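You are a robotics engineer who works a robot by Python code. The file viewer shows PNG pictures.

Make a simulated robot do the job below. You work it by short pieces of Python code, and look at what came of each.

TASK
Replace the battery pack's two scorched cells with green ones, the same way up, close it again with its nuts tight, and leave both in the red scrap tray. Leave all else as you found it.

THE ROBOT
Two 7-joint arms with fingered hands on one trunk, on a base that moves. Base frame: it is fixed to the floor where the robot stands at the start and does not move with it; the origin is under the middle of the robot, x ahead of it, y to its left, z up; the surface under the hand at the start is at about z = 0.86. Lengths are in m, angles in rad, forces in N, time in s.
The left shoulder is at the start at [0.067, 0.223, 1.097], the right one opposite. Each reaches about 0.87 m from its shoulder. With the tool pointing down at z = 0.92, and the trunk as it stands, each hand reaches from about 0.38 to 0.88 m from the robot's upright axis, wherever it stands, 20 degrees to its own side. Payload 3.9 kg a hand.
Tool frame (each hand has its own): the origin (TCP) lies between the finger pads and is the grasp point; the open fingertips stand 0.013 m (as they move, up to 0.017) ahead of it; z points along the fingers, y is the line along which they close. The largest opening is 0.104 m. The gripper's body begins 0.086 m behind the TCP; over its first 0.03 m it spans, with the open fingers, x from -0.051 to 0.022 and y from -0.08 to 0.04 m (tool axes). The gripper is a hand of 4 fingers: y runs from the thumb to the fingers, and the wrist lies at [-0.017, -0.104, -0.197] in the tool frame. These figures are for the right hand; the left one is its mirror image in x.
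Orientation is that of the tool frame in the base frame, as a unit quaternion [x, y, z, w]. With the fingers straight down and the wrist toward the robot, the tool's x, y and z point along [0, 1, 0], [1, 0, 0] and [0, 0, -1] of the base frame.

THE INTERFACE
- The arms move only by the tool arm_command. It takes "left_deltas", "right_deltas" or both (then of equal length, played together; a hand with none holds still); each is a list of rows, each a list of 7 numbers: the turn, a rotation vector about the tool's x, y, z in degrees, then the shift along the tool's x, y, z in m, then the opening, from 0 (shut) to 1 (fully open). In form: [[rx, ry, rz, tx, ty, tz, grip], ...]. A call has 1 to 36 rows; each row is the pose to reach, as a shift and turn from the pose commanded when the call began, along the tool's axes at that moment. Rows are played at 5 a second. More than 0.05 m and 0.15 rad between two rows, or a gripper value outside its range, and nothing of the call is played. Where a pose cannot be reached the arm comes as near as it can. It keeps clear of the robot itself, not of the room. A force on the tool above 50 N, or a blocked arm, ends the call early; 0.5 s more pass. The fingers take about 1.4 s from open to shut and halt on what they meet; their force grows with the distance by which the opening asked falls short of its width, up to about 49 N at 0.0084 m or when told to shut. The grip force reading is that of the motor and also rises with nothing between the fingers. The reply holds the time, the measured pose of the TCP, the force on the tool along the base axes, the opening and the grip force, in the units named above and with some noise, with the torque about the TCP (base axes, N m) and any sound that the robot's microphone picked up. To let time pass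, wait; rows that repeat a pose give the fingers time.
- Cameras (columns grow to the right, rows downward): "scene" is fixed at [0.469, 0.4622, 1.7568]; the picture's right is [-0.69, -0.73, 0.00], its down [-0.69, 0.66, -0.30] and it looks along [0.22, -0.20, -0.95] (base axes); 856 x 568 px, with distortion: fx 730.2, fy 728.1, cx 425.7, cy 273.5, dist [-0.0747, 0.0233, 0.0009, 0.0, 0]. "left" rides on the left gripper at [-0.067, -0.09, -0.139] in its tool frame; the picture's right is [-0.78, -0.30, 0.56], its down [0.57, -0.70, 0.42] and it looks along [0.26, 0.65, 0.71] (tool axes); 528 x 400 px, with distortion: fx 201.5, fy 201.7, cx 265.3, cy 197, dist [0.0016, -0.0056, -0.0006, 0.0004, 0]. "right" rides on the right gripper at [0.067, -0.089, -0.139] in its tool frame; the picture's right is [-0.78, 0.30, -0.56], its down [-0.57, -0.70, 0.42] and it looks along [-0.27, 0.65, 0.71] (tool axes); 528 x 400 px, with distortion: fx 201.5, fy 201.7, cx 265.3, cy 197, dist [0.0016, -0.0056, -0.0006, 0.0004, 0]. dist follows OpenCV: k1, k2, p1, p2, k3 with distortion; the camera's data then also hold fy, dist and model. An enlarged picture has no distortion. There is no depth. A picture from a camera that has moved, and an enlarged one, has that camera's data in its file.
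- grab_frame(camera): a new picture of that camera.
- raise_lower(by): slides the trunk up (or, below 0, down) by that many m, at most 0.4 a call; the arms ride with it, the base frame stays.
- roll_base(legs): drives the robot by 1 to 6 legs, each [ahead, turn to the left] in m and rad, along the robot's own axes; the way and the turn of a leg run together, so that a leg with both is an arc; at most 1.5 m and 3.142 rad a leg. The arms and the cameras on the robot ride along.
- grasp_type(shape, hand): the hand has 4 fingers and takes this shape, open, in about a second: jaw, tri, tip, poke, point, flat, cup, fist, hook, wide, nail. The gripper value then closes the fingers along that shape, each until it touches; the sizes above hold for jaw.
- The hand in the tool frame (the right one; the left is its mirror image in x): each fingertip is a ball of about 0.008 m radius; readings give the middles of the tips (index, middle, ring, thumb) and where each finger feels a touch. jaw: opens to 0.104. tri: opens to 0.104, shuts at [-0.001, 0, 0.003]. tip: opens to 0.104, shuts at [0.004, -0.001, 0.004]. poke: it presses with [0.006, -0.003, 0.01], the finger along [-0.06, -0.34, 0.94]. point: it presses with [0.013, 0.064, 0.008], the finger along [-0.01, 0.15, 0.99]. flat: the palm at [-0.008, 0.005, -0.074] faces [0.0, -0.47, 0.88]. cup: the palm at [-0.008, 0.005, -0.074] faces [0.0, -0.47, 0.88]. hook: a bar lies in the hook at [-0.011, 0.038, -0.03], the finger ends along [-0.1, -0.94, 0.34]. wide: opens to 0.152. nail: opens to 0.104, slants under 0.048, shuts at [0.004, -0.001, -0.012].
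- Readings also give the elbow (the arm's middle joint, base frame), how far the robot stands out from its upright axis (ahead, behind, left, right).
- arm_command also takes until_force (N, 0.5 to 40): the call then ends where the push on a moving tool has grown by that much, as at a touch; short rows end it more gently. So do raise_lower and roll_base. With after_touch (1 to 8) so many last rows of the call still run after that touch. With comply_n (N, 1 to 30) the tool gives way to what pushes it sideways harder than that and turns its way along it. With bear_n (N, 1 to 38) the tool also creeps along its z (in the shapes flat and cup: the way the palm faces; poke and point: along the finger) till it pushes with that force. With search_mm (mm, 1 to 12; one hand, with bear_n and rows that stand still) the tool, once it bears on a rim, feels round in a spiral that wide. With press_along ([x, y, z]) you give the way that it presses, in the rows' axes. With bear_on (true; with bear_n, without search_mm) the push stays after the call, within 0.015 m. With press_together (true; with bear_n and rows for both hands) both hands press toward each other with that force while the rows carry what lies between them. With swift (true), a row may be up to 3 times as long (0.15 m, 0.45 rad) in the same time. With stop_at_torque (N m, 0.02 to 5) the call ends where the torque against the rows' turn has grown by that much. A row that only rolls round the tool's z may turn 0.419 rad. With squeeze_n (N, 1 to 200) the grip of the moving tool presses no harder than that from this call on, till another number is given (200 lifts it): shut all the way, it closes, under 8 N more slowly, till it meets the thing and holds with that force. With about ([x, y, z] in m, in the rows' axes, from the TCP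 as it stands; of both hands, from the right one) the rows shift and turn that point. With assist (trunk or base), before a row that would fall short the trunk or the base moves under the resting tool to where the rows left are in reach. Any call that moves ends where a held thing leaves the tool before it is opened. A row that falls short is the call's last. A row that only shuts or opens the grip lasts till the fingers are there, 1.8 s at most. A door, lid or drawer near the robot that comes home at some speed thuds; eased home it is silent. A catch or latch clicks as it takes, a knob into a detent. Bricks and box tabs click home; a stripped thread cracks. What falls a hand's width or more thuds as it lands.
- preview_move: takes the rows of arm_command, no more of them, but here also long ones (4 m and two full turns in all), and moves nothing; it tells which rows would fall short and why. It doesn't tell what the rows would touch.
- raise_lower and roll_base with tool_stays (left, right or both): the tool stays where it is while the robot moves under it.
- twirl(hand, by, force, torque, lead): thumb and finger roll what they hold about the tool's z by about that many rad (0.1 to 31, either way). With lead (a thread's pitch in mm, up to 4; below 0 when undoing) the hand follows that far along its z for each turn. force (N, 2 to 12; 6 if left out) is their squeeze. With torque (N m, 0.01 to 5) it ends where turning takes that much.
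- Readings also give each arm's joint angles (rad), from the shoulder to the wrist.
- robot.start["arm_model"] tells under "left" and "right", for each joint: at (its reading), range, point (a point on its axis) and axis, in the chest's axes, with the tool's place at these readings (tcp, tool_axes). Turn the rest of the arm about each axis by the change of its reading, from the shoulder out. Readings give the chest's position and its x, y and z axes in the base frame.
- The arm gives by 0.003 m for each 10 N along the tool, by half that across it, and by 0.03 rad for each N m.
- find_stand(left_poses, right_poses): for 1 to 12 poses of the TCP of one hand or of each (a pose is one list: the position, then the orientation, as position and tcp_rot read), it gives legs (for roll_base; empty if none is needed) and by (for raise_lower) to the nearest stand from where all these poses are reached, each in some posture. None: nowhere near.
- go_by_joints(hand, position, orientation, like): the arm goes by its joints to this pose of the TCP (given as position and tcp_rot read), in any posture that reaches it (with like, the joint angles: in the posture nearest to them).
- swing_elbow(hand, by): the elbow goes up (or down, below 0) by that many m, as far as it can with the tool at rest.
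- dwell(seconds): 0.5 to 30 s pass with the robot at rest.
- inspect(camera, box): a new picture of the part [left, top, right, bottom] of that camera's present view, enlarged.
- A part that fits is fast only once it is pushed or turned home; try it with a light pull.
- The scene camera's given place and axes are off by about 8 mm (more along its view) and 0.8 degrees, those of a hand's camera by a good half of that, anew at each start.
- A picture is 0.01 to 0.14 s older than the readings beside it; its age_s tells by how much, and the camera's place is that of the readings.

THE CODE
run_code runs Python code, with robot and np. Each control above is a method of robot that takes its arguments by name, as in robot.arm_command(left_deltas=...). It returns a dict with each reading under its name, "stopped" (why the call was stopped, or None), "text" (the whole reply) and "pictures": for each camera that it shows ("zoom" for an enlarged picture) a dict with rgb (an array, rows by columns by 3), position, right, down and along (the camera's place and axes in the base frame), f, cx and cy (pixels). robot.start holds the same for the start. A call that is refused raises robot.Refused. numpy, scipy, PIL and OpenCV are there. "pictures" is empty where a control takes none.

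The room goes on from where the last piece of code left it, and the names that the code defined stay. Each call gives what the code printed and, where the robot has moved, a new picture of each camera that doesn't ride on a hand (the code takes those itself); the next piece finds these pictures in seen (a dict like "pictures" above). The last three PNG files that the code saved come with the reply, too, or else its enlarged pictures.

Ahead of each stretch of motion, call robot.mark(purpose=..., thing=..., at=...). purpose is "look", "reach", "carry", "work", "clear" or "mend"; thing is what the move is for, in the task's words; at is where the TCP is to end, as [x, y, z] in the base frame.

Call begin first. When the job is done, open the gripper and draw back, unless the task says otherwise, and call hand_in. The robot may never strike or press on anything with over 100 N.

Request:
begin()

```text
The code runs in /workdir/runs/start0.
time_s: 0.0
left_position: [0.4035, 0.4529, 1.0325]
left_tcp_rot: [0.707, 0.707, -0.001, 0.001]
left_ft_force: [0.0, 0.9, 0.7]
left_wrist_torque: [0.02, 0.03, -0.01]
left_gripper_width: 0.1034
left_gripper_force: 0.0
left_shape: jaw
left_fingertips: [[-0.0119, 0.0588, 0.0031], [0.0109, 0.0602, 0.0043], [0.0352, 0.0594, -0.0005], [-0.0008, -0.0598, 0.0008]]
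left_joint angles: [-0.127, 1.037, 0.81, 2.316, 1.293, -1.791, 0.302]
left_elbow: [0.0645, 0.4804, 0.9692]
right_position: [0.5053, 0.0025, 1.0744]
right_tcp_rot: [0.706, 0.708, 0.0, 0.001]
right_ft_force: [0.6, -0.2, -0.3]
right_wrist_torque: [0.0, 0.03, -0.01]
right_gripper_width: 0.1034
right_gripper_force: 0.2
right_shape: jaw
right_fingertips: [[0.0123, 0.0586, 0.0035], [-0.0109, 0.0606, 0.0037], [-0.035, 0.059, 0.0001], [0.0001, -0.0607, 0.0012]]
right_joint angles: [1.632, 0.894, -0.965, 1.798, -1.888, 1.684, -1.95]
right_elbow: [0.3429, -0.341, 1.1905]
trunk travel left (down, up): [-0.55, 0.39]
robot x, y, heading: [0.0012, 0.0007, -0.005]
stands out: [0.583, 0.237, 0.555, 0.411]
chest position: [0.0016, -0.0008, 1.0976]
chest axes: [[1.0, 0.0, -0.0001], [0.0, 1.0, -0.0001], [0.0001, 0.0001, 1.0]]
at 0 s; pictures: scene
```

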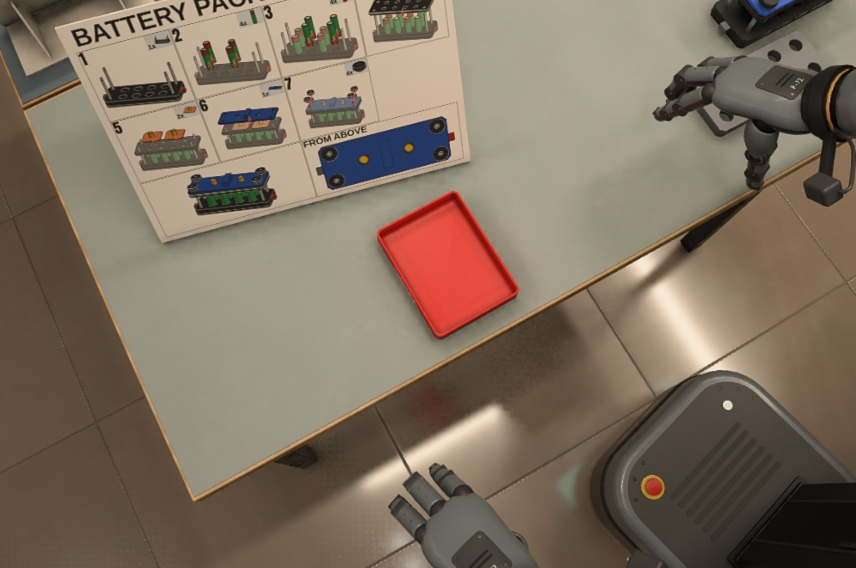

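```python
from PIL import Image
import cv2, json
print(robot.start.keys())
print(robot.start['arm_model'])
def save(p,name,scale=1):
    im=Image.fromarray(np.asarray(p['rgb']).astype(np.uint8))
    if scale!=1: im=im.resize((int(im.width*scale),int(im.height*scale)),Image.LANCZOS)
    im.save(name)
r=robot.grab_frame(camera='right'); pr=r['pictures']['right']; save(pr,'r.png',2)
print({k:v for k,v in pr.items() if k!='rgb'})
r=robot.grab_frame(camera='left'); pl=r['pictures']['left']; save(pl,'l.png',2)
print({k:v for k,v in pl.items() if k!='rgb'})
r=robot.inspect(camera='scene',box=[50,0,480,250]); z=r['pictures']['zoom']; save(z,'z.png')
print({k:v for k,v in z.items() if k!='rgb'}, z['rgb'].shape)
print(r['text'])
```

```text
dict_keys(['stopped', 'text', 'time_s', 'left_position', 'left_tcp_rot', 'left_ft_force', 'left_wrist_torque', 'left_gripper_width', 'left_gripper_force', 'left_shape', 'left_fingertips', 'left_joint angles', 'left_elbow', 'right_position', 'right_tcp_rot', 'right_ft_force', 'right_wrist_torque', 'right_gripper_width', 'right_gripper_force', 'right_shape', 'right_fingertips', 'right_joint angles', 'right_elbow', 'trunk travel left (down, up)', 'robot x, y, heading', 'stands out', 'chest position', 'chest axes', 'pictures', 'arm_model'])
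{'left': {'at': [-0.12811, 1.03673, 0.81071, 2.31535, 1.29277, -1.79123, 0.30247], 'range': [[-1.15192, 2.96706], [-0.40143, 2.56563], [-2.56563, 2.56563], [0.03491, 2.51327], [-2.86234, 2.86234], [-2.00713, 2.00713], [-3.00197, 3.00197]], 'point': [[0.0698, 0.1534, 0.0001], [0.0672, 0.2229, 0.0003], [0.059, 0.2974, -0.0434], [0.0621, 0.4831, -0.1293], [0.1418, 0.4781, -0.0493], [0.2984, 0.4695, 0.1322], [0.3315, 0.4695, 0.0882]], 'axis': [[0.0, -0.9553, -0.2956], [0.9918, 0.0378, -0.1219], [0.0945, -0.859, 0.5032], [0.6598, -0.3244, -0.6778], [-0.6123, 0.2908, -0.7352], [-0.2378, -0.9546, -0.1795], [-0.6019, -0.0002, 0.7985]], 'slides': [False, False, False, False, False, False, False], 'tcp': [0.4029, 0.4528, -0.0644], 'tool_axes': [[0.0, 1.0, 0.0002], [1.0, 0.0, 0.0002], [0.0002, 0.0002, -1.0]]}, 'right': {'at': [1.63188, 0.89308, -0.96464, 1.79839, -1.88845, 1.68337, -1.94988], 'range': [[-1.15192, 2.96706], [-0.40143, 2.56563], [-2.56563, 2.56563], [0.03491, 2.51327], [-2.86234, 2.86234], [-2.00713, 2.00713], [-3.00197, 3.00197]], 'point': [[0.0698, -0.1537, 0.0001], [0.0903, -0.2168, 0.0209], [0.1621, -0.2618, 0.0394], [0.3423, -0.3422, 0.0936], [0.3938, -0.251, 0.1362], [0.4005, -0.0143, 0.1739], [0.4336, -0.0143, 0.13]], 'axis': [[0.0, -0.9554, 0.2954], [0.0612, -0.2948, -0.9536], [0.8277, -0.519, 0.2136], [-0.3681, -0.2148, 0.9046], [0.226, 0.9231, 0.3111], [-0.7418, 0.3701, -0.5593], [0.602, 0.0, -0.7985]], 'slides': [False, False, False, False, False, False, False], 'tcp': [0.505, 0.0025, -0.0226], 'tool_axes': [[-0.0001, 1.0, 0.0], [1.0, 0.0001, 0.0003], [0.0003, 0.0, -1.0]]}}
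{'position': array([0.4149, 0.0704, 1.2138]), 'right': array([ 0.2977, -0.7751,  0.5574]), 'down': array([-0.7008, -0.5739, -0.4237]), 'along': array([ 0.6483, -0.2645, -0.714 ]), 'f': 201.5, 'cx': 265.3, 'cy': 197.0, 'fy': 201.7, 'dist': array([ 0.0016, -0.0056, -0.0006,  0.0004,  0.    ]), 'model': 'radial', 'age_s': 0.022}
{'position': array([0.3123, 0.3854, 1.1738]), 'right': array([-0.2952, -0.7765, -0.5567]), 'down': array([-0.7026,  0.5712, -0.4244]), 'along': array([ 0.6475,  0.2657, -0.7142]), 'f': 201.5, 'cx': 265.3, 'cy': 197.0, 'fy': 201.7, 'dist': array([ 0.0016, -0.0056, -0.0006,  0.0004,  0.    ]), 'model': 'radial', 'age_s': 0.029}
{'position': array([0.469 , 0.4622, 1.7568]), 'right': array([-0.6874, -0.7262,  0.    ]), 'down': array([-0.6934,  0.6563, -0.2975]), 'along': array([ 0.2161, -0.2045, -0.9547]), 'f': 1415.3, 'cx': 749.5, 'cy': 580.9, 'age_s': 0.025} (569, 856, 3)
1.94 times; it has an f, cx and cy of its own
at 0 s; pictures: r.png, l.png, z.png
```

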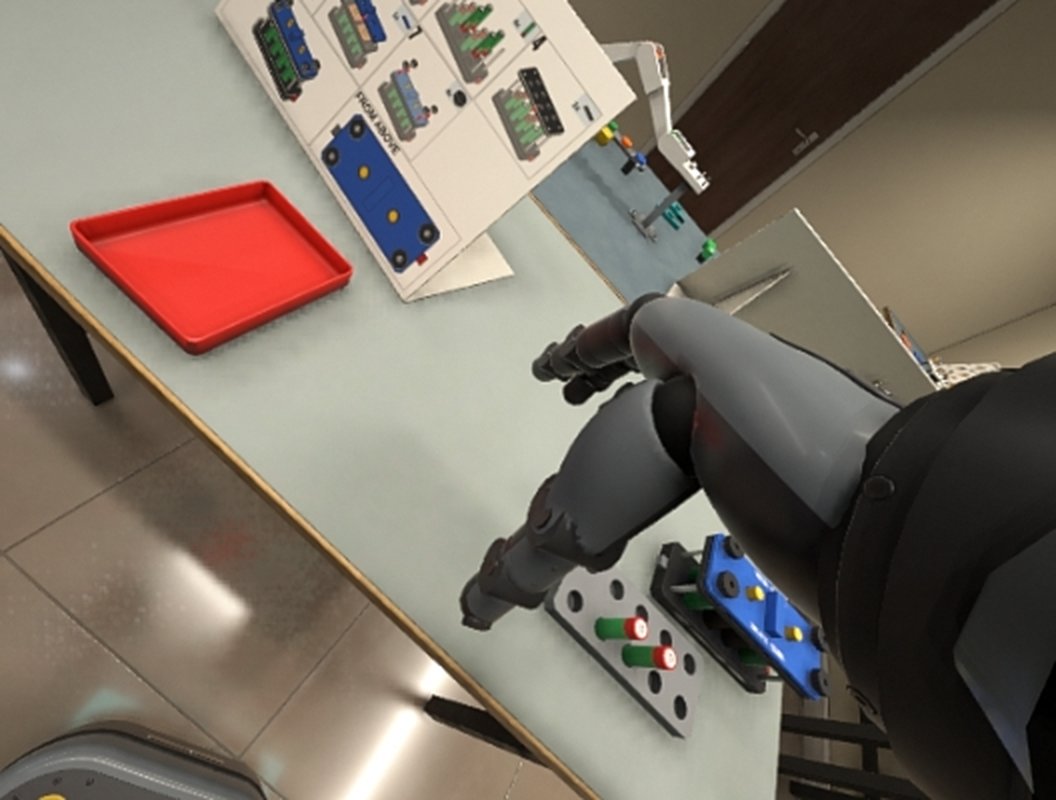

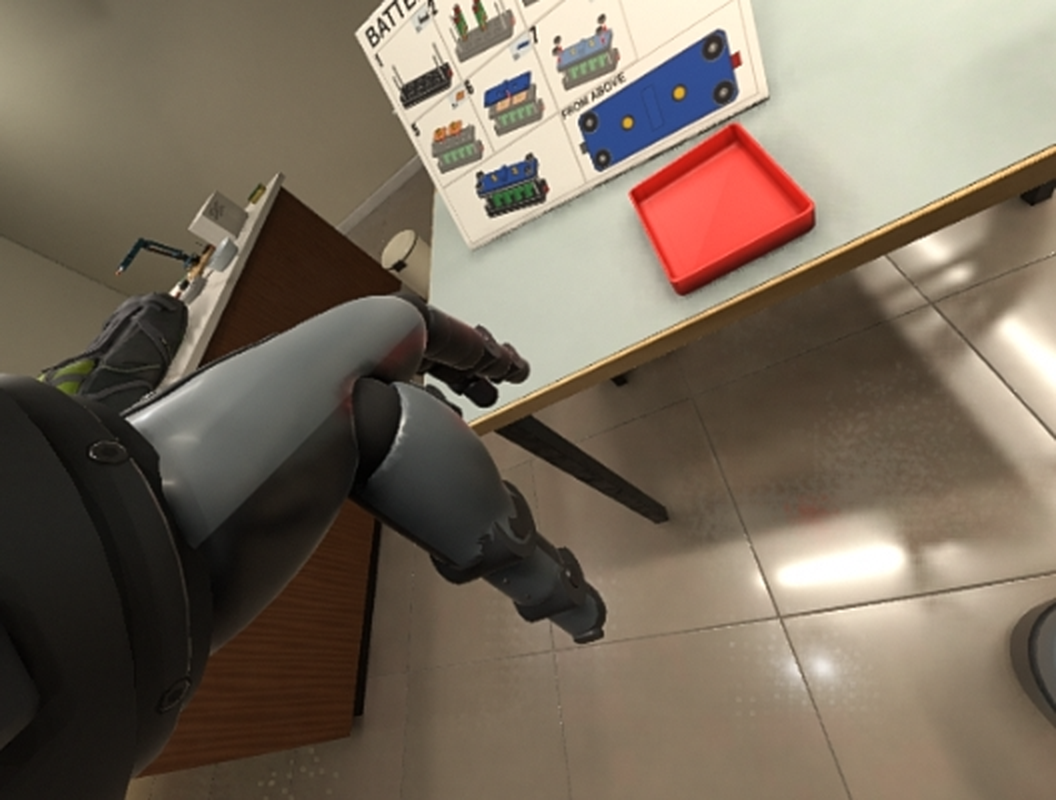

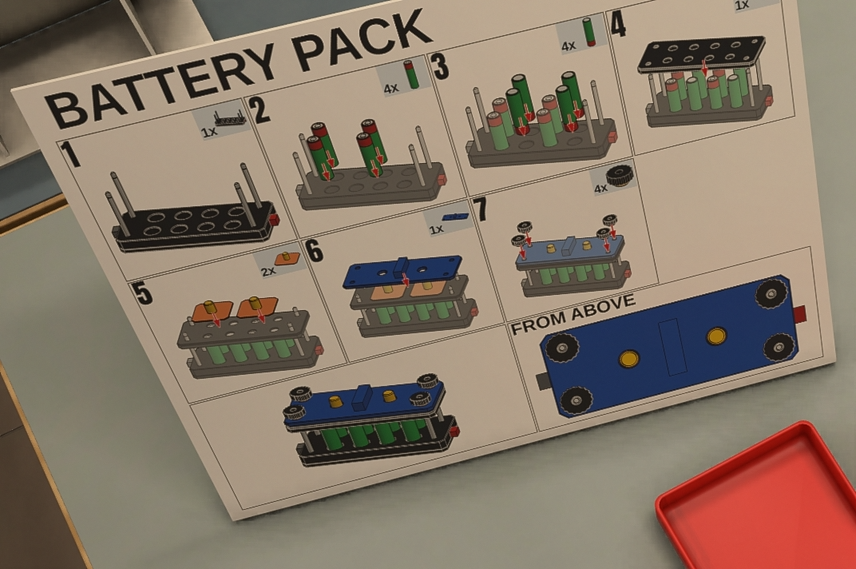

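```python
for i,b in enumerate([[160,0,380,140],[330,0,480,100],[110,90,300,220]]):
    r=robot.inspect(camera='scene',box=b); z=r['pictures']['zoom']; save(z,f'z{i}.png',1.4)
```

```text
at 0 s; pictures: z0.png, z1.png, z2.png
```

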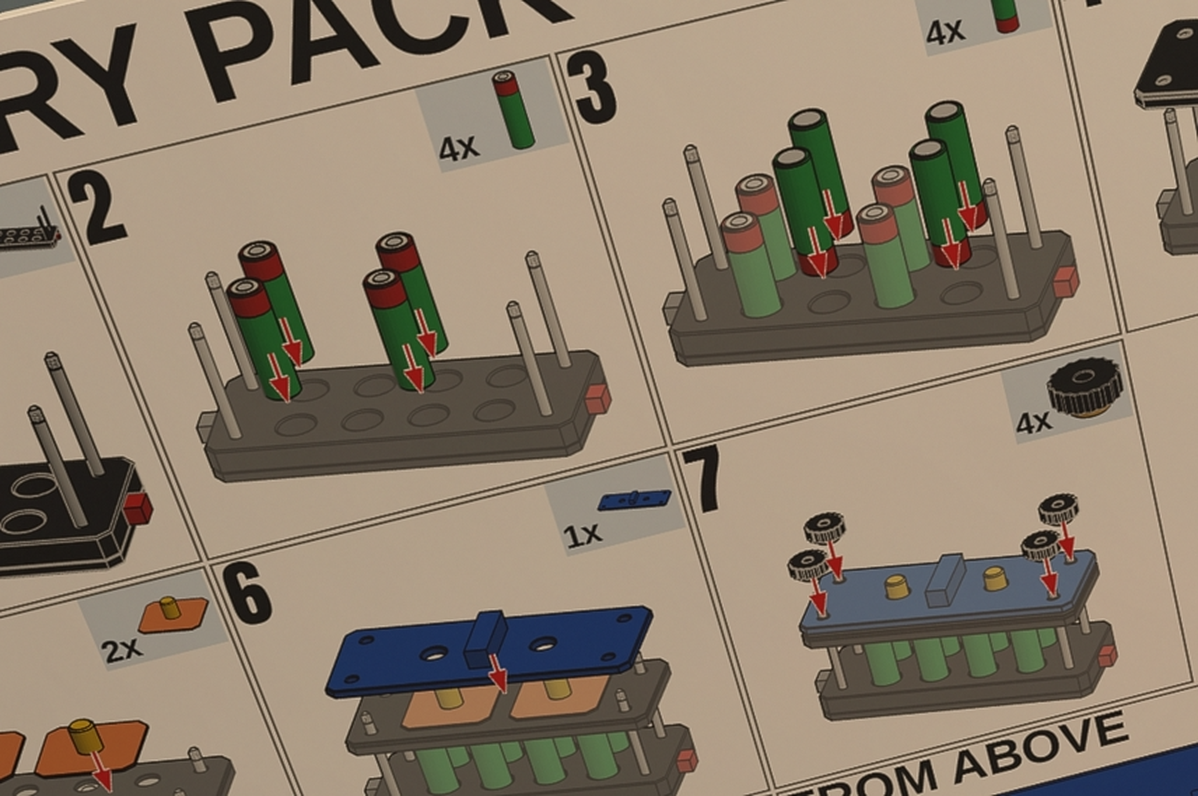

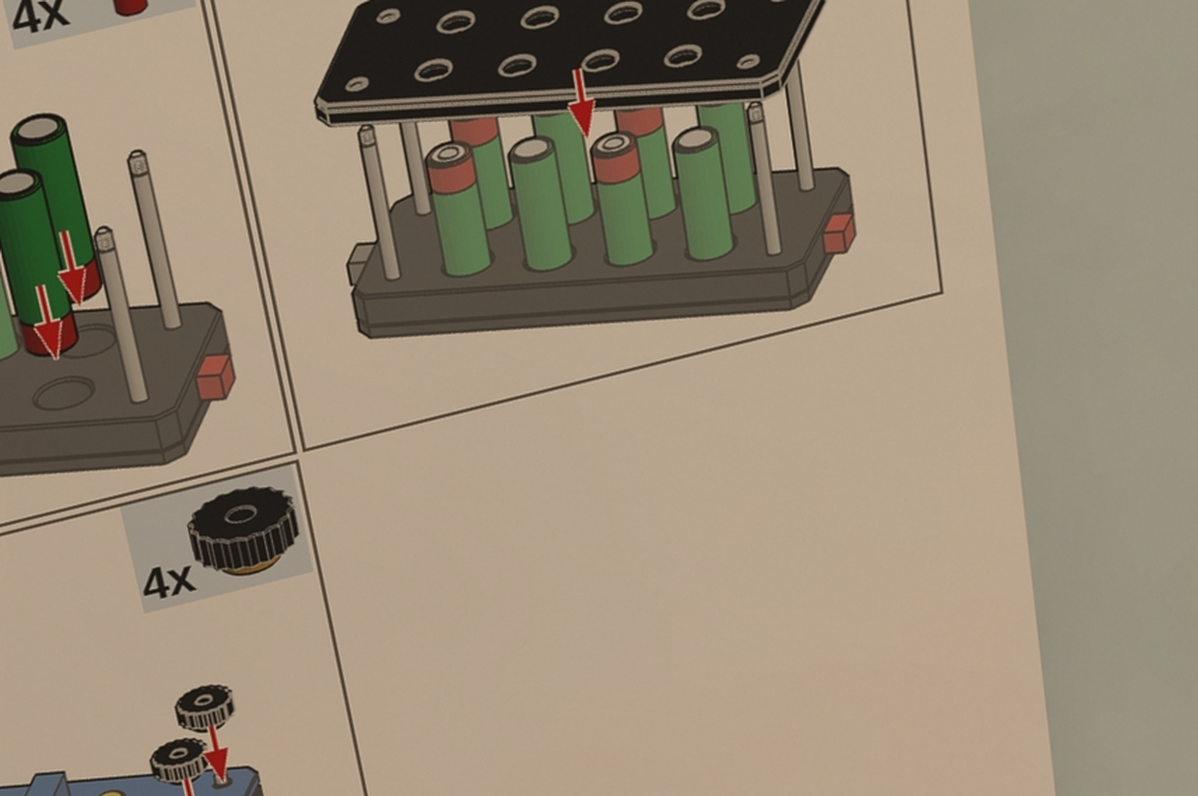

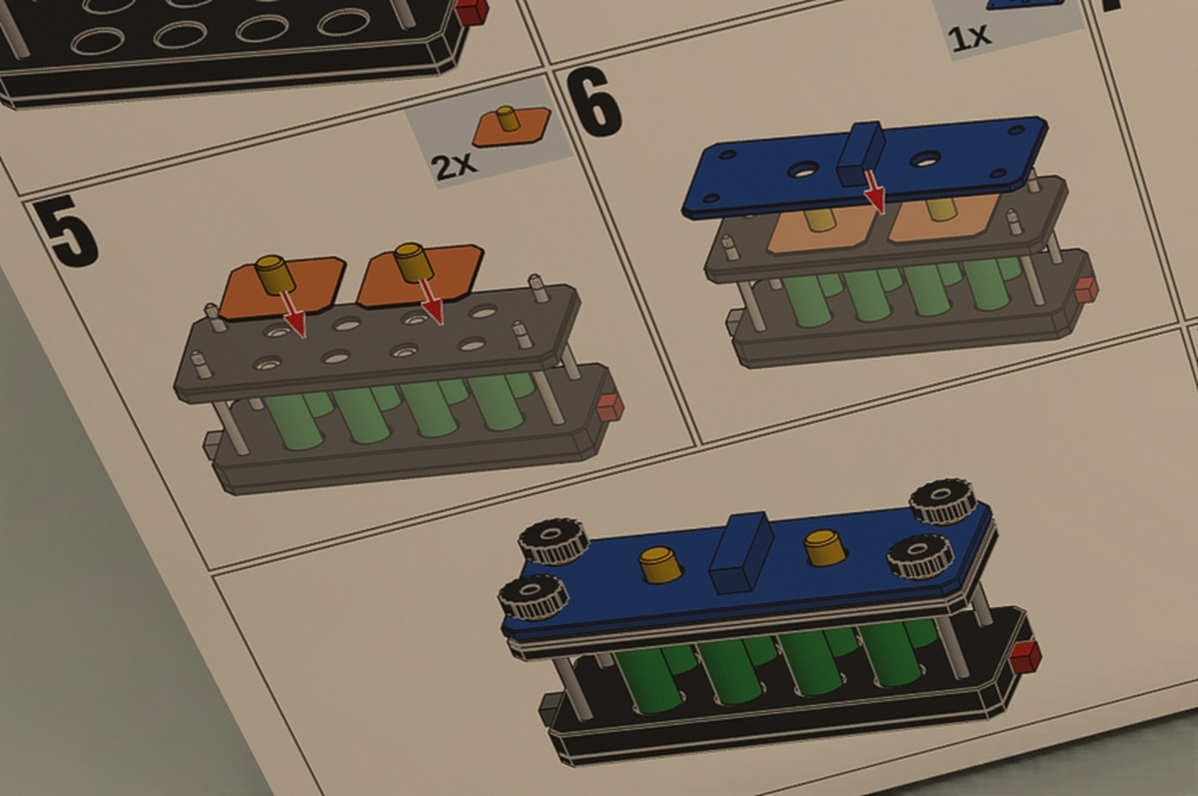

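```python
r=robot.inspect(camera='right',box=[265,255,425,375]); zr0=r['pictures']['zoom']; save(zr0,'z0.png',2)
print({k:v for k,v in zr0.items() if k!='rgb'}, zr0['rgb'].shape)
r=robot.inspect(camera='scene',box=[660,0,856,140]); zs0=r['pictures']['zoom']; save(zs0,'z1.png',1.3)
print({k:v for k,v in zs0.items() if k!='rgb'}, zs0['rgb'].shape)
r=robot.inspect(camera='scene',box=[290,55,470,200]); z=r['pictures']['zoom']; save(z,'z2.png',1.3)
```

```text
{'position': array([0.4149, 0.0704, 1.2138]), 'right': array([ 0.2977, -0.7751,  0.5574]), 'down': array([-0.7008, -0.5739, -0.4237]), 'along': array([ 0.6483, -0.2645, -0.714 ]), 'f': 658.9, 'cx': 1.0, 'cy': -189.1, 'age_s': 0.022} (399, 528, 3)
{'position': array([0.469 , 0.4622, 1.7568]), 'right': array([-0.6874, -0.7262,  0.    ]), 'down': array([-0.6934,  0.6563, -0.2975]), 'along': array([ 0.2161, -0.2045, -0.9547]), 'f': 2790.4, 'cx': -875.1, 'cy': 1085.7, 'age_s': 0.025} (569, 856, 3)
at 0 s; pictures: z0.png, z1.png, z2.png
```

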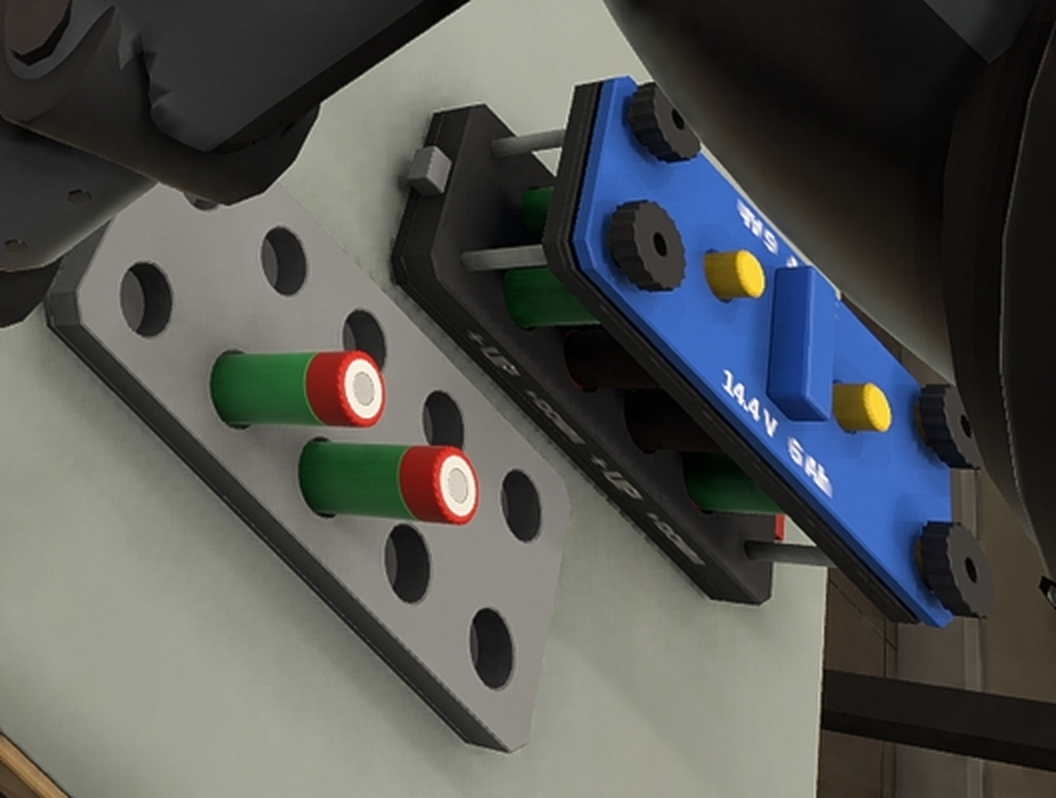

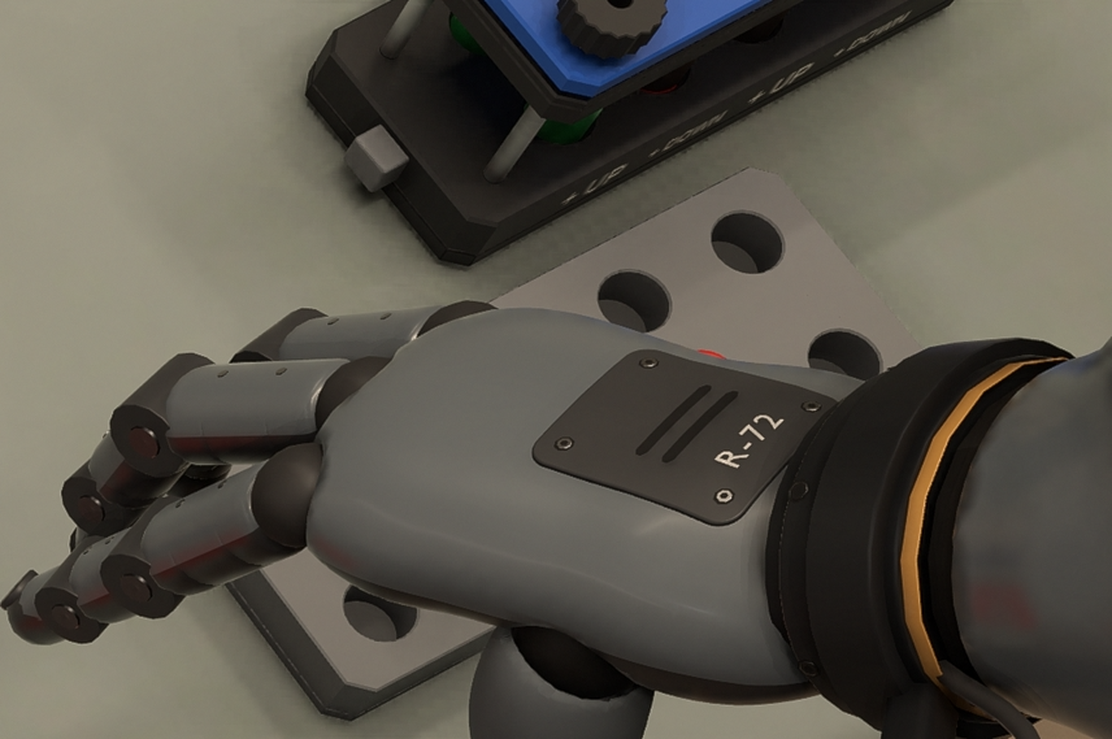

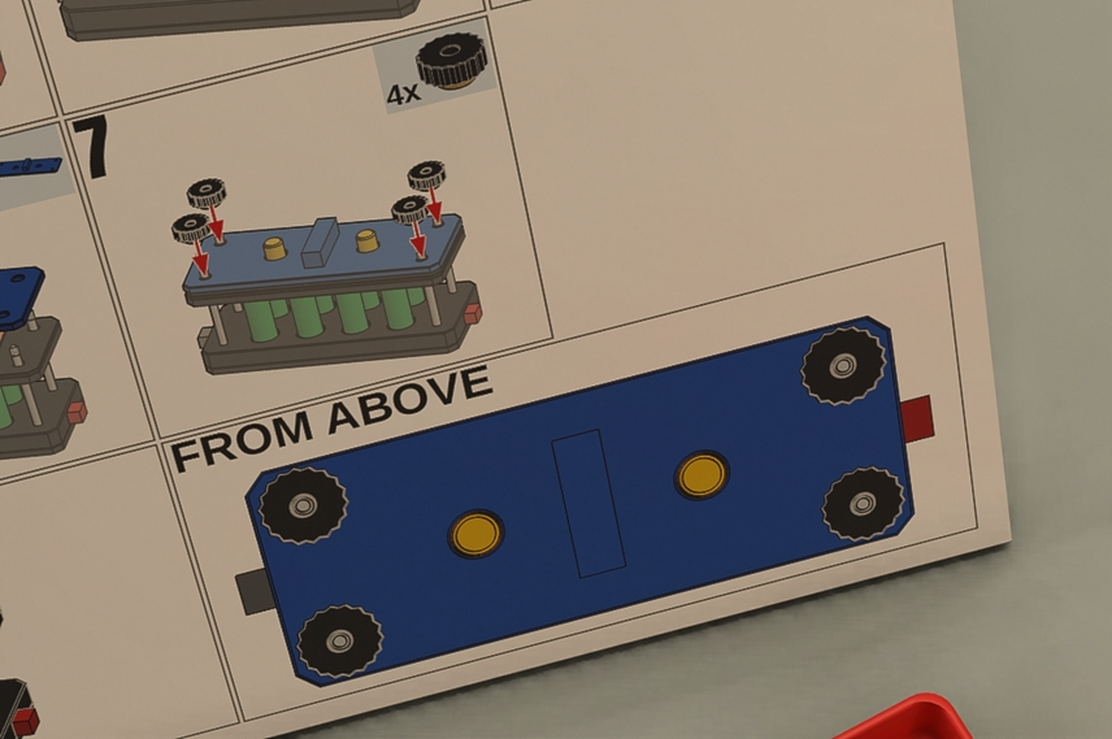

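```python
from scipy.spatial.transform import Rotation as Rot
np.set_printoptions(precision=4,suppress=True,linewidth=160)
def ray(p,u,v):
    fx=p['f']; fy=p.get('fy',fx)
    if 'dist' in p:
        K=np.array([[fx,0,p['cx']],[0,fy,p['cy']],[0,0,1.]])
        x,y=cv2.undistortPoints(np.array([[[u,v]]],float),K,np.array(p['dist'],float))[0,0]
    else: x,y=(u-p['cx'])/fx,(v-p['cy'])/fy
    d=np.array(p['along'])+x*np.array(p['right'])+y*np.array(p['down'])
    return np.array(p['position'],float),d/np.linalg.norm(d)
def onz(p,u,v,z):
    o,d=ray(p,u,v); return o+d*(z-o[2])/d[2]
def proj(p,X):
    X=np.atleast_2d(X)-np.array(p['position']); 
    c=np.stack([X@p['right'],X@p['down'],X@p['along']],1)
    x=c[:,0]/c[:,2]; y=c[:,1]/c[:,2]
    if 'dist' in p:
        k1,k2,p1,p2,k3=p['dist']; r2=x*x+y*y; s=1+k1*r2+k2*r2**2+k3*r2**3
        x,y=x*s+2*p1*x*y+p2*(r2+2*x*x), y*s+p1*(r2+2*y*y)+2*p2*x*y
    return np.stack([p['f']*x+p['cx'],p.get('fy',p['f'])*y+p['cy']],1)
def tri(*obs):
    A=np.zeros((3,3));b=np.zeros(3);rs=[]
    for p,u,v in obs:
        o,d=ray(p,u,v);M=np.eye(3)-np.outer(d,d);A+=M;b+=M@o;rs.append((o,M))
    X=np.linalg.solve(A,b); return X,[round(float(np.linalg.norm(M@(X-o))),4) for o,M in rs]
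S=lambda u,v,s:((u+.5)/s-.5,(v+.5)/s-.5)
print('nut NL',tri((zr0,*S(660,245,2)),(zs0,*S(620,0,1.3))))
print('post NL foot',tri((zr0,*S(466,261,2)),(zs0,*S(493,177,1.3))))
print('post FL foot',tri((zr0,*S(497,148,2)),(zs0,*S(390,50,1.3))))
print('rack hole near1',tri((zr0,*S(146,299,2)),(zs0,*S(380,610,1.3))))
print('rack hole far6',tri((zr0,*S(521,505,2)),(zs0,*S(748,242,1.3))))
print('rack hole far5',tri((zr0,*S(443,424,2)),(zs0,*S(634,301,1.3))))
print('rack hole near6',tri((zr0,*S(492,647,2)),(zs0,*S(843,360,1.3))))
sc=robot.start['pictures']['scene']
for n,(u,v) in dict(tabcorner=(195,499),edge1=(520,315),edge2=(800,163),edgeL=(26,110),tray1=(378,236),tray2=(455,192),tray3=(518,292),tray4=(441,338),b1=(164,241),b2=(470,162)).items():
    print(n,onz(sc,u,v,0.86))
for n,(u,v) in dict(e1=(0,228),e2=(650,800),far=(532,194),far2=(630,305),right1=(778,780),right2=(782,700),tray_a=(73,220),tray_b=(268,181),tray_c=(352,272),tray_d=(195,352),board=(408,301),board2=(513,273)).items():
    print(n,onz(pr,*S(u,v,2),0.86))
for n,(u,v) in dict(nNL=(660,245),nFL=(679,121),nNR=(971,570),nFR=(966,428),k1=(748,274),k2=(876,407)).items():
    print(n,onz(zr0,*S(u,v,2),0.955))
```

```text
nut NL (array([ 0.6185, -0.3325,  0.9357]), [0.0002, 0.0002])
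post NL foot (array([ 0.6205, -0.3354,  0.8541]), [0.0002, 0.0002])
post FL foot (array([ 0.6683, -0.3437,  0.8584]), [0.0003, 0.0003])
rack hole near1 (array([ 0.5533, -0.2091,  0.8395]), [0.0023, 0.0023])
rack hole far6 (array([ 0.5562, -0.3829,  0.8431]), [0.0008, 0.0008])
rack hole far5 (array([ 0.5673, -0.3433,  0.8415]), [0.0, 0.0])
rack hole near6 (array([ 0.512 , -0.3764,  0.838 ]), [0.0017, 0.0017])
tabcorner [0.6561 0.6624 0.86  ]
edge1 [0.5499 0.2213 0.86  ]
edge2 [ 0.4335 -0.2153  0.86  ]
edgeL [1.24   0.5146 0.86  ]
tray1 [0.7523 0.28   0.86  ]
tray2 [0.7281 0.1631 0.86  ]
tray3 [0.5729 0.2015 0.86  ]
tray4 [0.5972 0.3145 0.86  ]
b1 [0.9417 0.4895 0.86  ]
b2 [0.746  0.1175 0.86  ]
e1 [0.5641 0.3507 0.86  ]
e2 [ 0.4248 -0.3187  0.86  ]
far [1.1169 0.0837 0.86  ]
far2 [ 1.0565 -0.1692  0.86  ]
right1 [ 0.4859 -0.5187  0.86  ]
right2 [ 0.5696 -0.5391  0.86  ]
tray_a [0.5999 0.3356 0.86  ]
tray_b [0.7565 0.2968 0.86  ]
tray_c [0.7243 0.1784 0.86  ]
tray_d [0.5623 0.2087 0.86  ]
board [0.7388 0.1178 0.86  ]
board2 [0.9043 0.0375 0.86  ]
nNL [ 0.6044 -0.3049  0.955 ]
nFL [ 0.6507 -0.3166  0.955 ]
nNR [ 0.5692 -0.4594  0.955 ]
nFR [ 0.6151 -0.4706  0.955 ]
k1 [ 0.615  -0.3495  0.955 ]
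k2 [ 0.6006 -0.4153  0.955 ]
at 0 s; pictures: none, as the robot has not moved
```

```python
for i in range(4):
    r=robot.grab_frame(camera='right'); p=r['pictures']['right']; print(list(r.keys()),p['position'],p['right'],p['along'])
print(r['text'])
print(repr(robot.start['right_position']),repr(robot.start['right_tcp_rot']))
print([m for m in dir(robot) if not m.startswith('_')])
import time
r=robot.inspect(camera='right',box=[320,262,420,337]); z=r['pictures']['zoom']; save(z,'z0.png',2); zr1=z
r=robot.inspect(camera='scene',box=[690,0,833,95]); z=r['pictures']['zoom']; save(z,'z1.png',1.3); zs1=z
```

```text
['stopped', 'text', 'taken', 'pictures'] [0.4149 0.0704 1.2138] [ 0.2977 -0.7751  0.5574] [ 0.6483 -0.2645 -0.714 ]
['stopped', 'text', 'taken', 'pictures'] [0.4149 0.0704 1.2138] [ 0.2977 -0.7751  0.5574] [ 0.6483 -0.2645 -0.714 ]
['stopped', 'text', 'taken', 'pictures'] [0.4149 0.0704 1.2138] [ 0.2977 -0.7751  0.5574] [ 0.6483 -0.2645 -0.714 ]
['stopped', 'text', 'taken', 'pictures'] [0.4149 0.0704 1.2138] [ 0.2977 -0.7751  0.5574] [ 0.6483 -0.2645 -0.714 ]
taken
[0.5053, 0.0025, 1.0744] [0.706, 0.708, 0.0, 0.001]
['Refused', 'start']
at 0 s; pictures: z0.png, z1.png
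```

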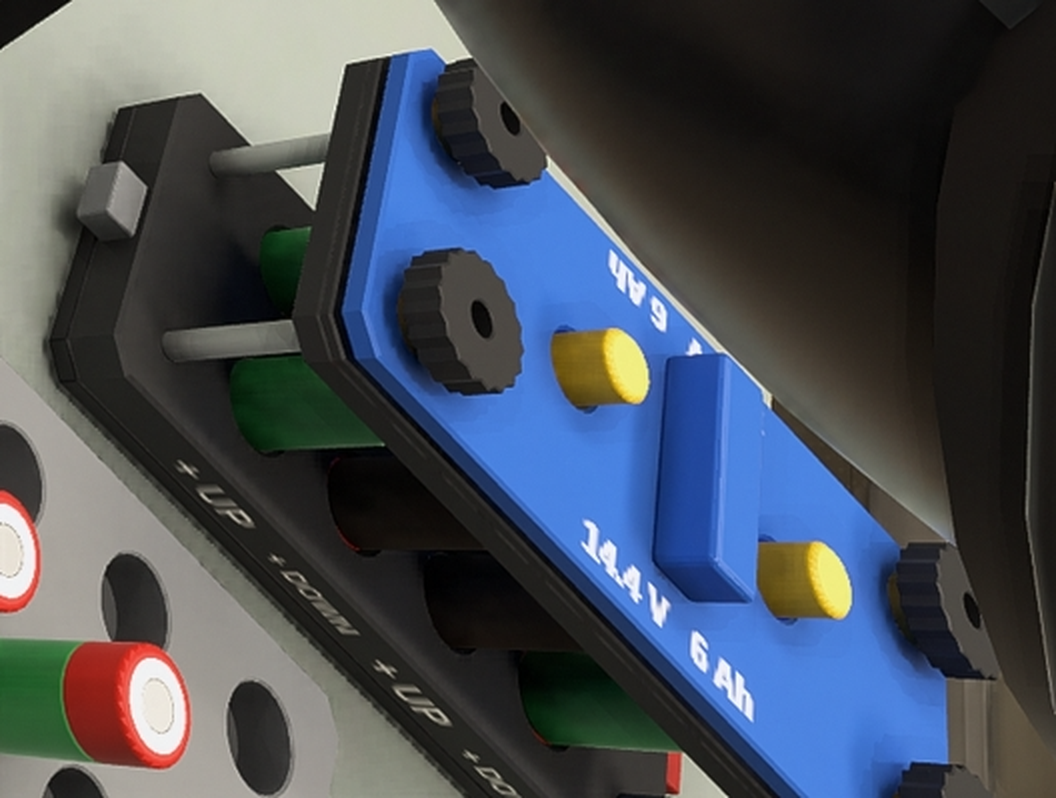

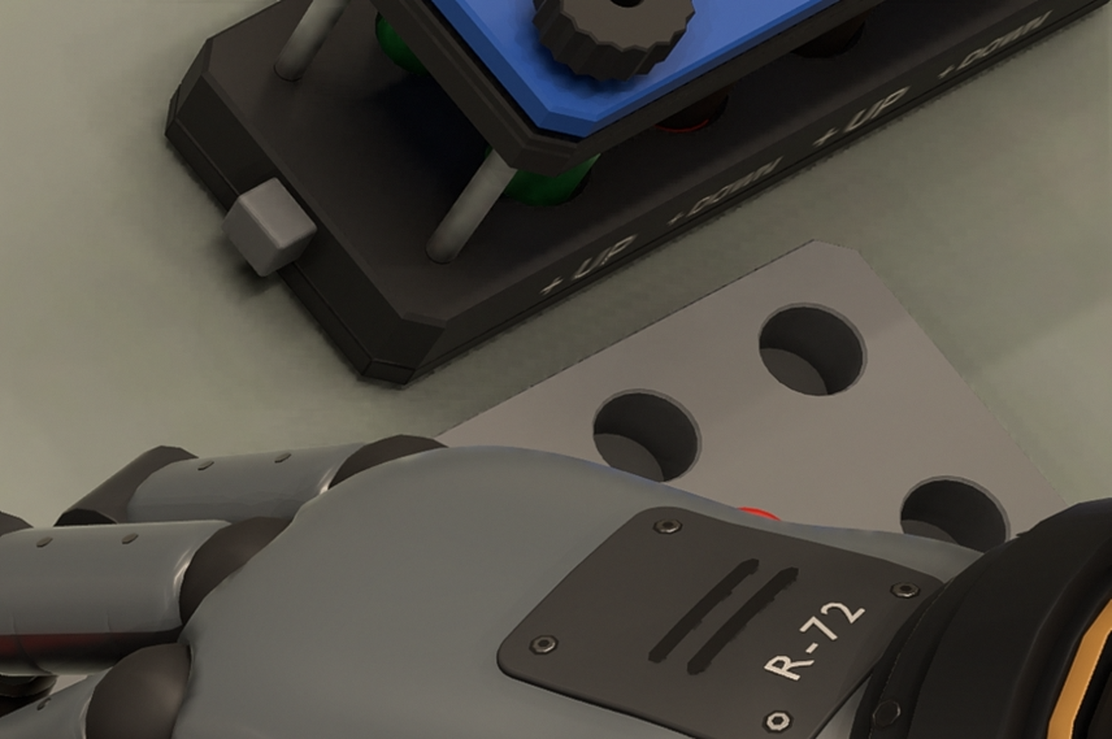

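```python
import pickle
from scipy.spatial.transform import Slerp
R0=np.array([[0,1,0],[1,0,0],[0,0,-1.]]).T
def Rz(d): return Rot.from_euler('z',d,degrees=True).as_matrix()
def RV(v): return Rot.from_rotvec(np.radians(np.array(v,float))).as_matrix()
def Rd(yaw): return Rz(yaw)@R0
last=dict(robot.start); LOG=[]
def upd(r):
    global last
    if 'right_position' in r: last=dict(r); LOG.append({k:v for k,v in r.items() if k!='pictures'})
    return r
def pose(h): return np.array(last[h+'_position'],float),Rot.from_quat(last[h+'_tcp_rot']).as_matrix()
def ypr(R): return Rot.from_matrix(R@R0.T).as_euler('ZYX',degrees=True)
def show(h,r=None):
    r=r or last; p=np.array(r[h+'_position']);R=Rot.from_quat(r[h+'_tcp_rot']).as_matrix()
    print(f"t={r['time_s']} {h} p={p} ypr={np.round(ypr(R),2)} F={r[h+'_ft_force']} T={r[h+'_wrist_torque']} w={r[h+'_gripper_width']} gf={r[h+'_gripper_force']} stop={r.get('stopped')}")
def relrows(h,poses,ref=None):
    p0,Ra=ref if ref is not None else pose(h); out=[]
    for p,R,g in poses:
        out.append([*map(float,np.degrees(Rot.from_matrix(Ra.T@R).as_rotvec())),*map(float,Ra.T@(np.array(p)-p0)),float(np.clip(g,0,1))])
    return out
GRIP={'left':1.0,'right':1.0}
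def path(h,wps,v=0.04,w=0.12,blend=0.03,n=None,start=None,ease=True):
    """wps: list of (p,R,grip). Rounded corners, eased ends."""
    p0,Ra=start if start is not None else pose(h)
    P=[p0];Q=[Ra];G=[GRIP[h]]
    for p,R,g in wps:
        P.append(np.array(p,float));Q.append(Q[-1] if R is None else R);G.append(G[-1] if g is None else g)
    dp=[];dq=[];dg=[]
    for i in range(len(P)-1):
        a=Rot.from_matrix(Q[i].T@Q[i+1]).as_rotvec()
        L=max(np.linalg.norm(P[i+1]-P[i]),np.linalg.norm(a)*v/w,1e-4); m=max(2,int(L/0.0005))
        for t in np.arange(m)/m:
            dp.append(P[i]+t*(P[i+1]-P[i]));dq.append((Rot.from_matrix(Q[i])*Rot.from_rotvec(a*t)).as_quat());dg.append(G[i]+t*(G[i+1]-G[i]))
    dp.append(P[-1]);dq.append(Rot.from_matrix(Q[-1]).as_quat());dg.append(G[-1])
    dp=np.array(dp);dq=np.array(dq);dg=np.array(dg);N=len(dp)
    for i in range(1,N):
        if dq[i]@dq[i-1]<0:dq[i]*=-1
    L=N*0.0005; k=int(blend/0.0005)
    if n is None: n=max(1,int(np.ceil(L/v*(1.25 if ease else 1))))
    s=np.arange(1,n+1)/n
    if ease and n>2:
        a=0.2; vm=1/(1-a)
        s=np.where(s<a,vm*s*s/(2*a),np.where(s>1-a,1-vm*(1-s)**2/(2*a),vm*(s-a/2)))
    out=[]
    for t in s:
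        i=int(round(t*(N-1))); kk=min(k,i,N-1-i)
        q=dq[i-kk:i+kk+1].mean(0)
        out.append((dp[i-kk:i+kk+1].mean(0),Rot.from_quat(q/np.linalg.norm(q)).as_matrix(),dg[i]))
    return out
def play(h,poses,ref=None,quiet=False,**kw):
    r=upd(robot.arm_command(**{h+'_deltas':relrows(h,poses,ref)},**kw)); GRIP[h]=poses[-1][2]
    if not quiet: show(h)
    return r
def go(h,wps,v=0.04,w=0.12,blend=0.03,n=None,ease=True,**kw):
    return play(h,path(h,wps,v,w,blend,n,ease=ease),**kw)
def prev(h,wps,**kw):
    ps=path(h,wps,**kw); r=robot.preview_move(**{h+'_deltas':relrows(h,ps)}); print(len(ps),r['text']); return r
PICS={}
def snap(cam,name,box=None,scale=2,fn=None):
    p=robot.grab_frame(camera=cam)['pictures'][cam] if box is None else robot.inspect(camera=cam,box=[int(b) for b in box])['pictures']['zoom']
    p=dict(p);p['cam']=cam;p['state']={k:v for k,v in last.items() if k not in('pictures','arm_model')}
    PICS[name]=p
    if scale: save(p,(fn or name)+'.png',scale)
    return p
robot.mark(purpose='reach',thing='near right nut',at=[0.58,-0.49,0.94])
r=upd(robot.grasp_type(shape='tip',hand='right')); print(r['text'])
p=snap('right','a0')
prev('right',[((0.55,-0.28,1.07),Rd(-14),0.45),((0.575,-0.485,1.03),Rd(-14),0.45)])
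for yw in (-104,-60,-14,30,76):
    print(yw);prev('right',[((0.55,-0.28,1.07),Rd(yw*.6),0.45),((0.575,-0.485,0.94),Rd(yw),0.45)],n=30)
```

```text
time_s: 0.9
left_position: [0.4034, 0.453, 1.0325]
left_tcp_rot: [0.707, 0.707, -0.001, 0.001]
left_ft_force: [-0.3, -0.1, -0.4]
left_wrist_torque: [-0.01, 0.01, 0.02]
left_gripper_width: 0.1034
left_gripper_force: 0.1
left_shape: jaw
left_fingertips: [[-0.0119, 0.0588, 0.0031], [0.0109, 0.0602, 0.0043], [0.0352, 0.0594, -0.0005], [-0.0008, -0.0598, 0.0008]]
left_joint angles: [-0.127, 1.037, 0.81, 2.316, 1.293, -1.791, 0.302]
left_elbow: [0.0645, 0.4804, 0.9692]
right_position: [0.5053, 0.0026, 1.0744]
right_tcp_rot: [0.706, 0.708, 0.0, 0.001]
right_ft_force: [-0.2, -0.2, -0.3]
right_wrist_torque: [-0.02, 0.0, 0.04]
right_gripper_width: 0.0981
right_gripper_force: 0.0
right_shape: tip
right_fingertips: [[0.0116, 0.0583, 0.0029], [-0.0115, -0.0031, -0.0406], [-0.0296, -0.0072, -0.0512], [0.0001, -0.0607, 0.0012]]
right_joint angles: [1.632, 0.894, -0.965, 1.798, -1.888, 1.684, -1.95]
right_elbow: [0.3429, -0.341, 1.1905]
trunk travel left (down, up): [-0.55, 0.39]
robot x, y, heading: [0.0012, 0.0007, -0.005]
stands out: [0.573, 0.237, 0.555, 0.411]
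chest position: [0.0015, -0.0008, 1.0976]
chest axes: [[1.0, 0.0, -0.0001], [0.0, 1.0, -0.0001], [0.0001, 0.0001, 1.0]]
16 every row is in reach
right fingertips at the last pose, as now bent (base frame): [[0.633, -0.488, 1.026], [0.568, -0.495, 1.07], [0.559, -0.512, 1.08], [0.515, -0.47, 1.028]]
-104
30 every row is in reach
right fingertips at the last pose, as now bent (base frame): [[0.571, -0.544, 0.936], [0.563, -0.479, 0.98], [0.546, -0.471, 0.99], [0.588, -0.427, 0.938]]
-60
30 every row is in reach
right fingertips at the last pose, as now bent (base frame): [[0.613, -0.529, 0.936], [0.562, -0.488, 0.98], [0.544, -0.494, 0.99], [0.543, -0.433, 0.938]]
-14
30 every row is in reach
right fingertips at the last pose, as now bent (base frame): [[0.632, -0.487, 0.936], [0.568, -0.495, 0.98], [0.559, -0.512, 0.99], [0.515, -0.47, 0.938]]
30
30 right hand would fall short: row 17, 18, 19, 20, 21, 22, 23, 24, 25, 26, 27, 28, 29, 30 (row 17: joint 7 at its end (1 is at the shoulder); short by 0.021 m and 0.017 rad; another posture of the arm reaches the last pose; with assist the robot looks for a place from which the rows are in reach)
right fingertips at the last pose, as now bent (base frame): [[0.618, -0.446, 0.936], [0.576, -0.496, 0.98], [0.582, -0.514, 0.99], [0.521, -0.515, 0.938]]
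76
30 right hand would fall short: row 12, 13, 14, 15, 16, 17, 18, 19, 20, 21, 22, 23, 24, 25, 26, 27, 28, 29, 30 (row 12: joint 7 at its end (1 is at the shoulder); short by 0.007 m and 0.017 rad; another posture of the arm reaches the last pose; with assist the robot looks for a place from which the rows are in reach)
right fingertips at the last pose, as now bent (base frame): [[0.576, -0.426, 0.936], [0.583, -0.491, 0.98], [0.601, -0.499, 0.99], [0.559, -0.543, 0.938]]
at 1 s; pictures: scene, a0.png
```

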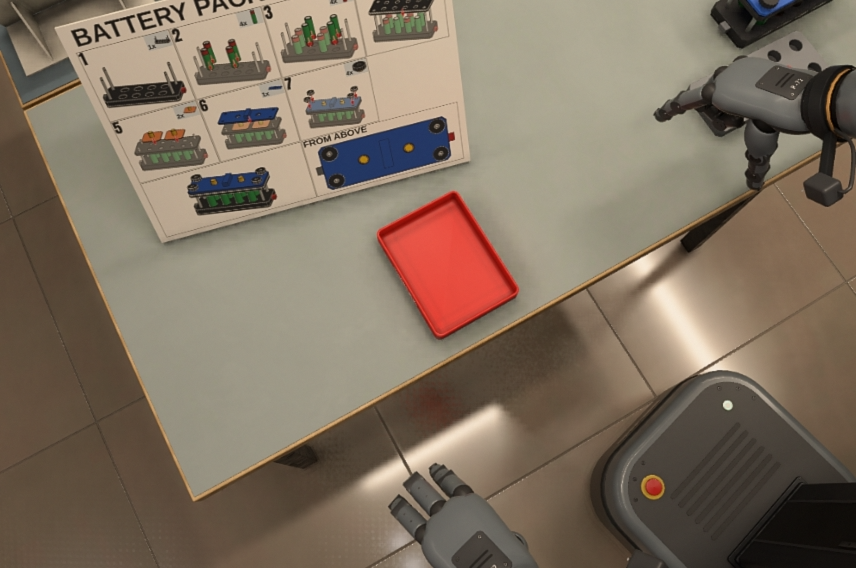

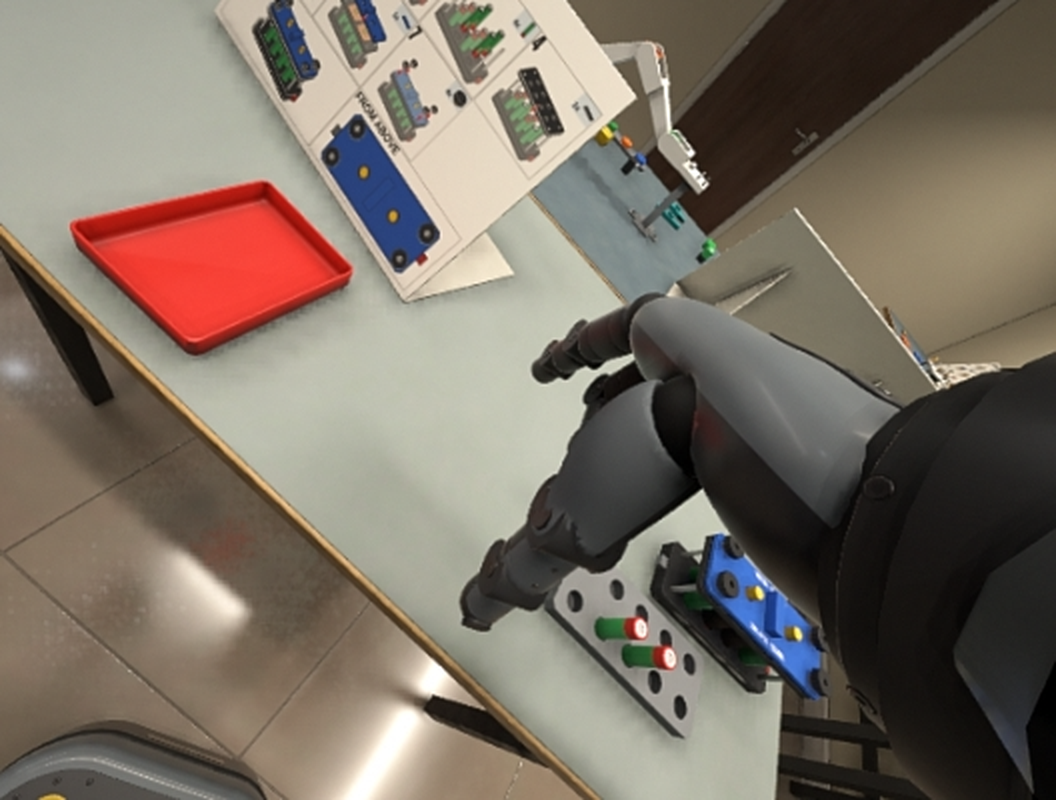

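```python
robot.mark(purpose='reach',thing='near right nut',at=[0.58,-0.49,0.94])
go('right',[((0.575,-0.31,1.06),Rd(-30),0.6)])
p=snap('right','a1')
print(p['position'],p['right'],p['down'],p['along'],p['age_s'],last['right_fingertips'],last['right_joint angles'],last['chest position'])
r=robot.inspect(camera='scene',box=[660,0,856,140]); z=r['pictures']['zoom']; save(z,'z1.png',1.3); zs2=z
```

```text
t=3.6 right p=[ 0.5743 -0.3101  1.0582] ypr=[-29.9    0.41  -0.03] F=[-0.4, 0.9, -0.1] T=[0.01, 0.02, -0.01] w=0.0632 gf=0.0 stop=None
[ 0.531  -0.208   1.1986] [-0.1273 -0.8211  0.5563] [-0.8953 -0.1462 -0.4208] [ 0.4269 -0.5517 -0.7166] 0.035 [[0.0101, 0.0377, 0.0036], [-0.0114, -0.003, -0.0438], [-0.0304, -0.0068, -0.0544], [0.0002, -0.0397, 0.0023]] [1.333, 1.534, -0.908, 1.737, -1.862, 1.541, -2.122] [0.0015, -0.0009, 1.0976]
at 4 s; pictures: scene, a1.png, z1.png
```

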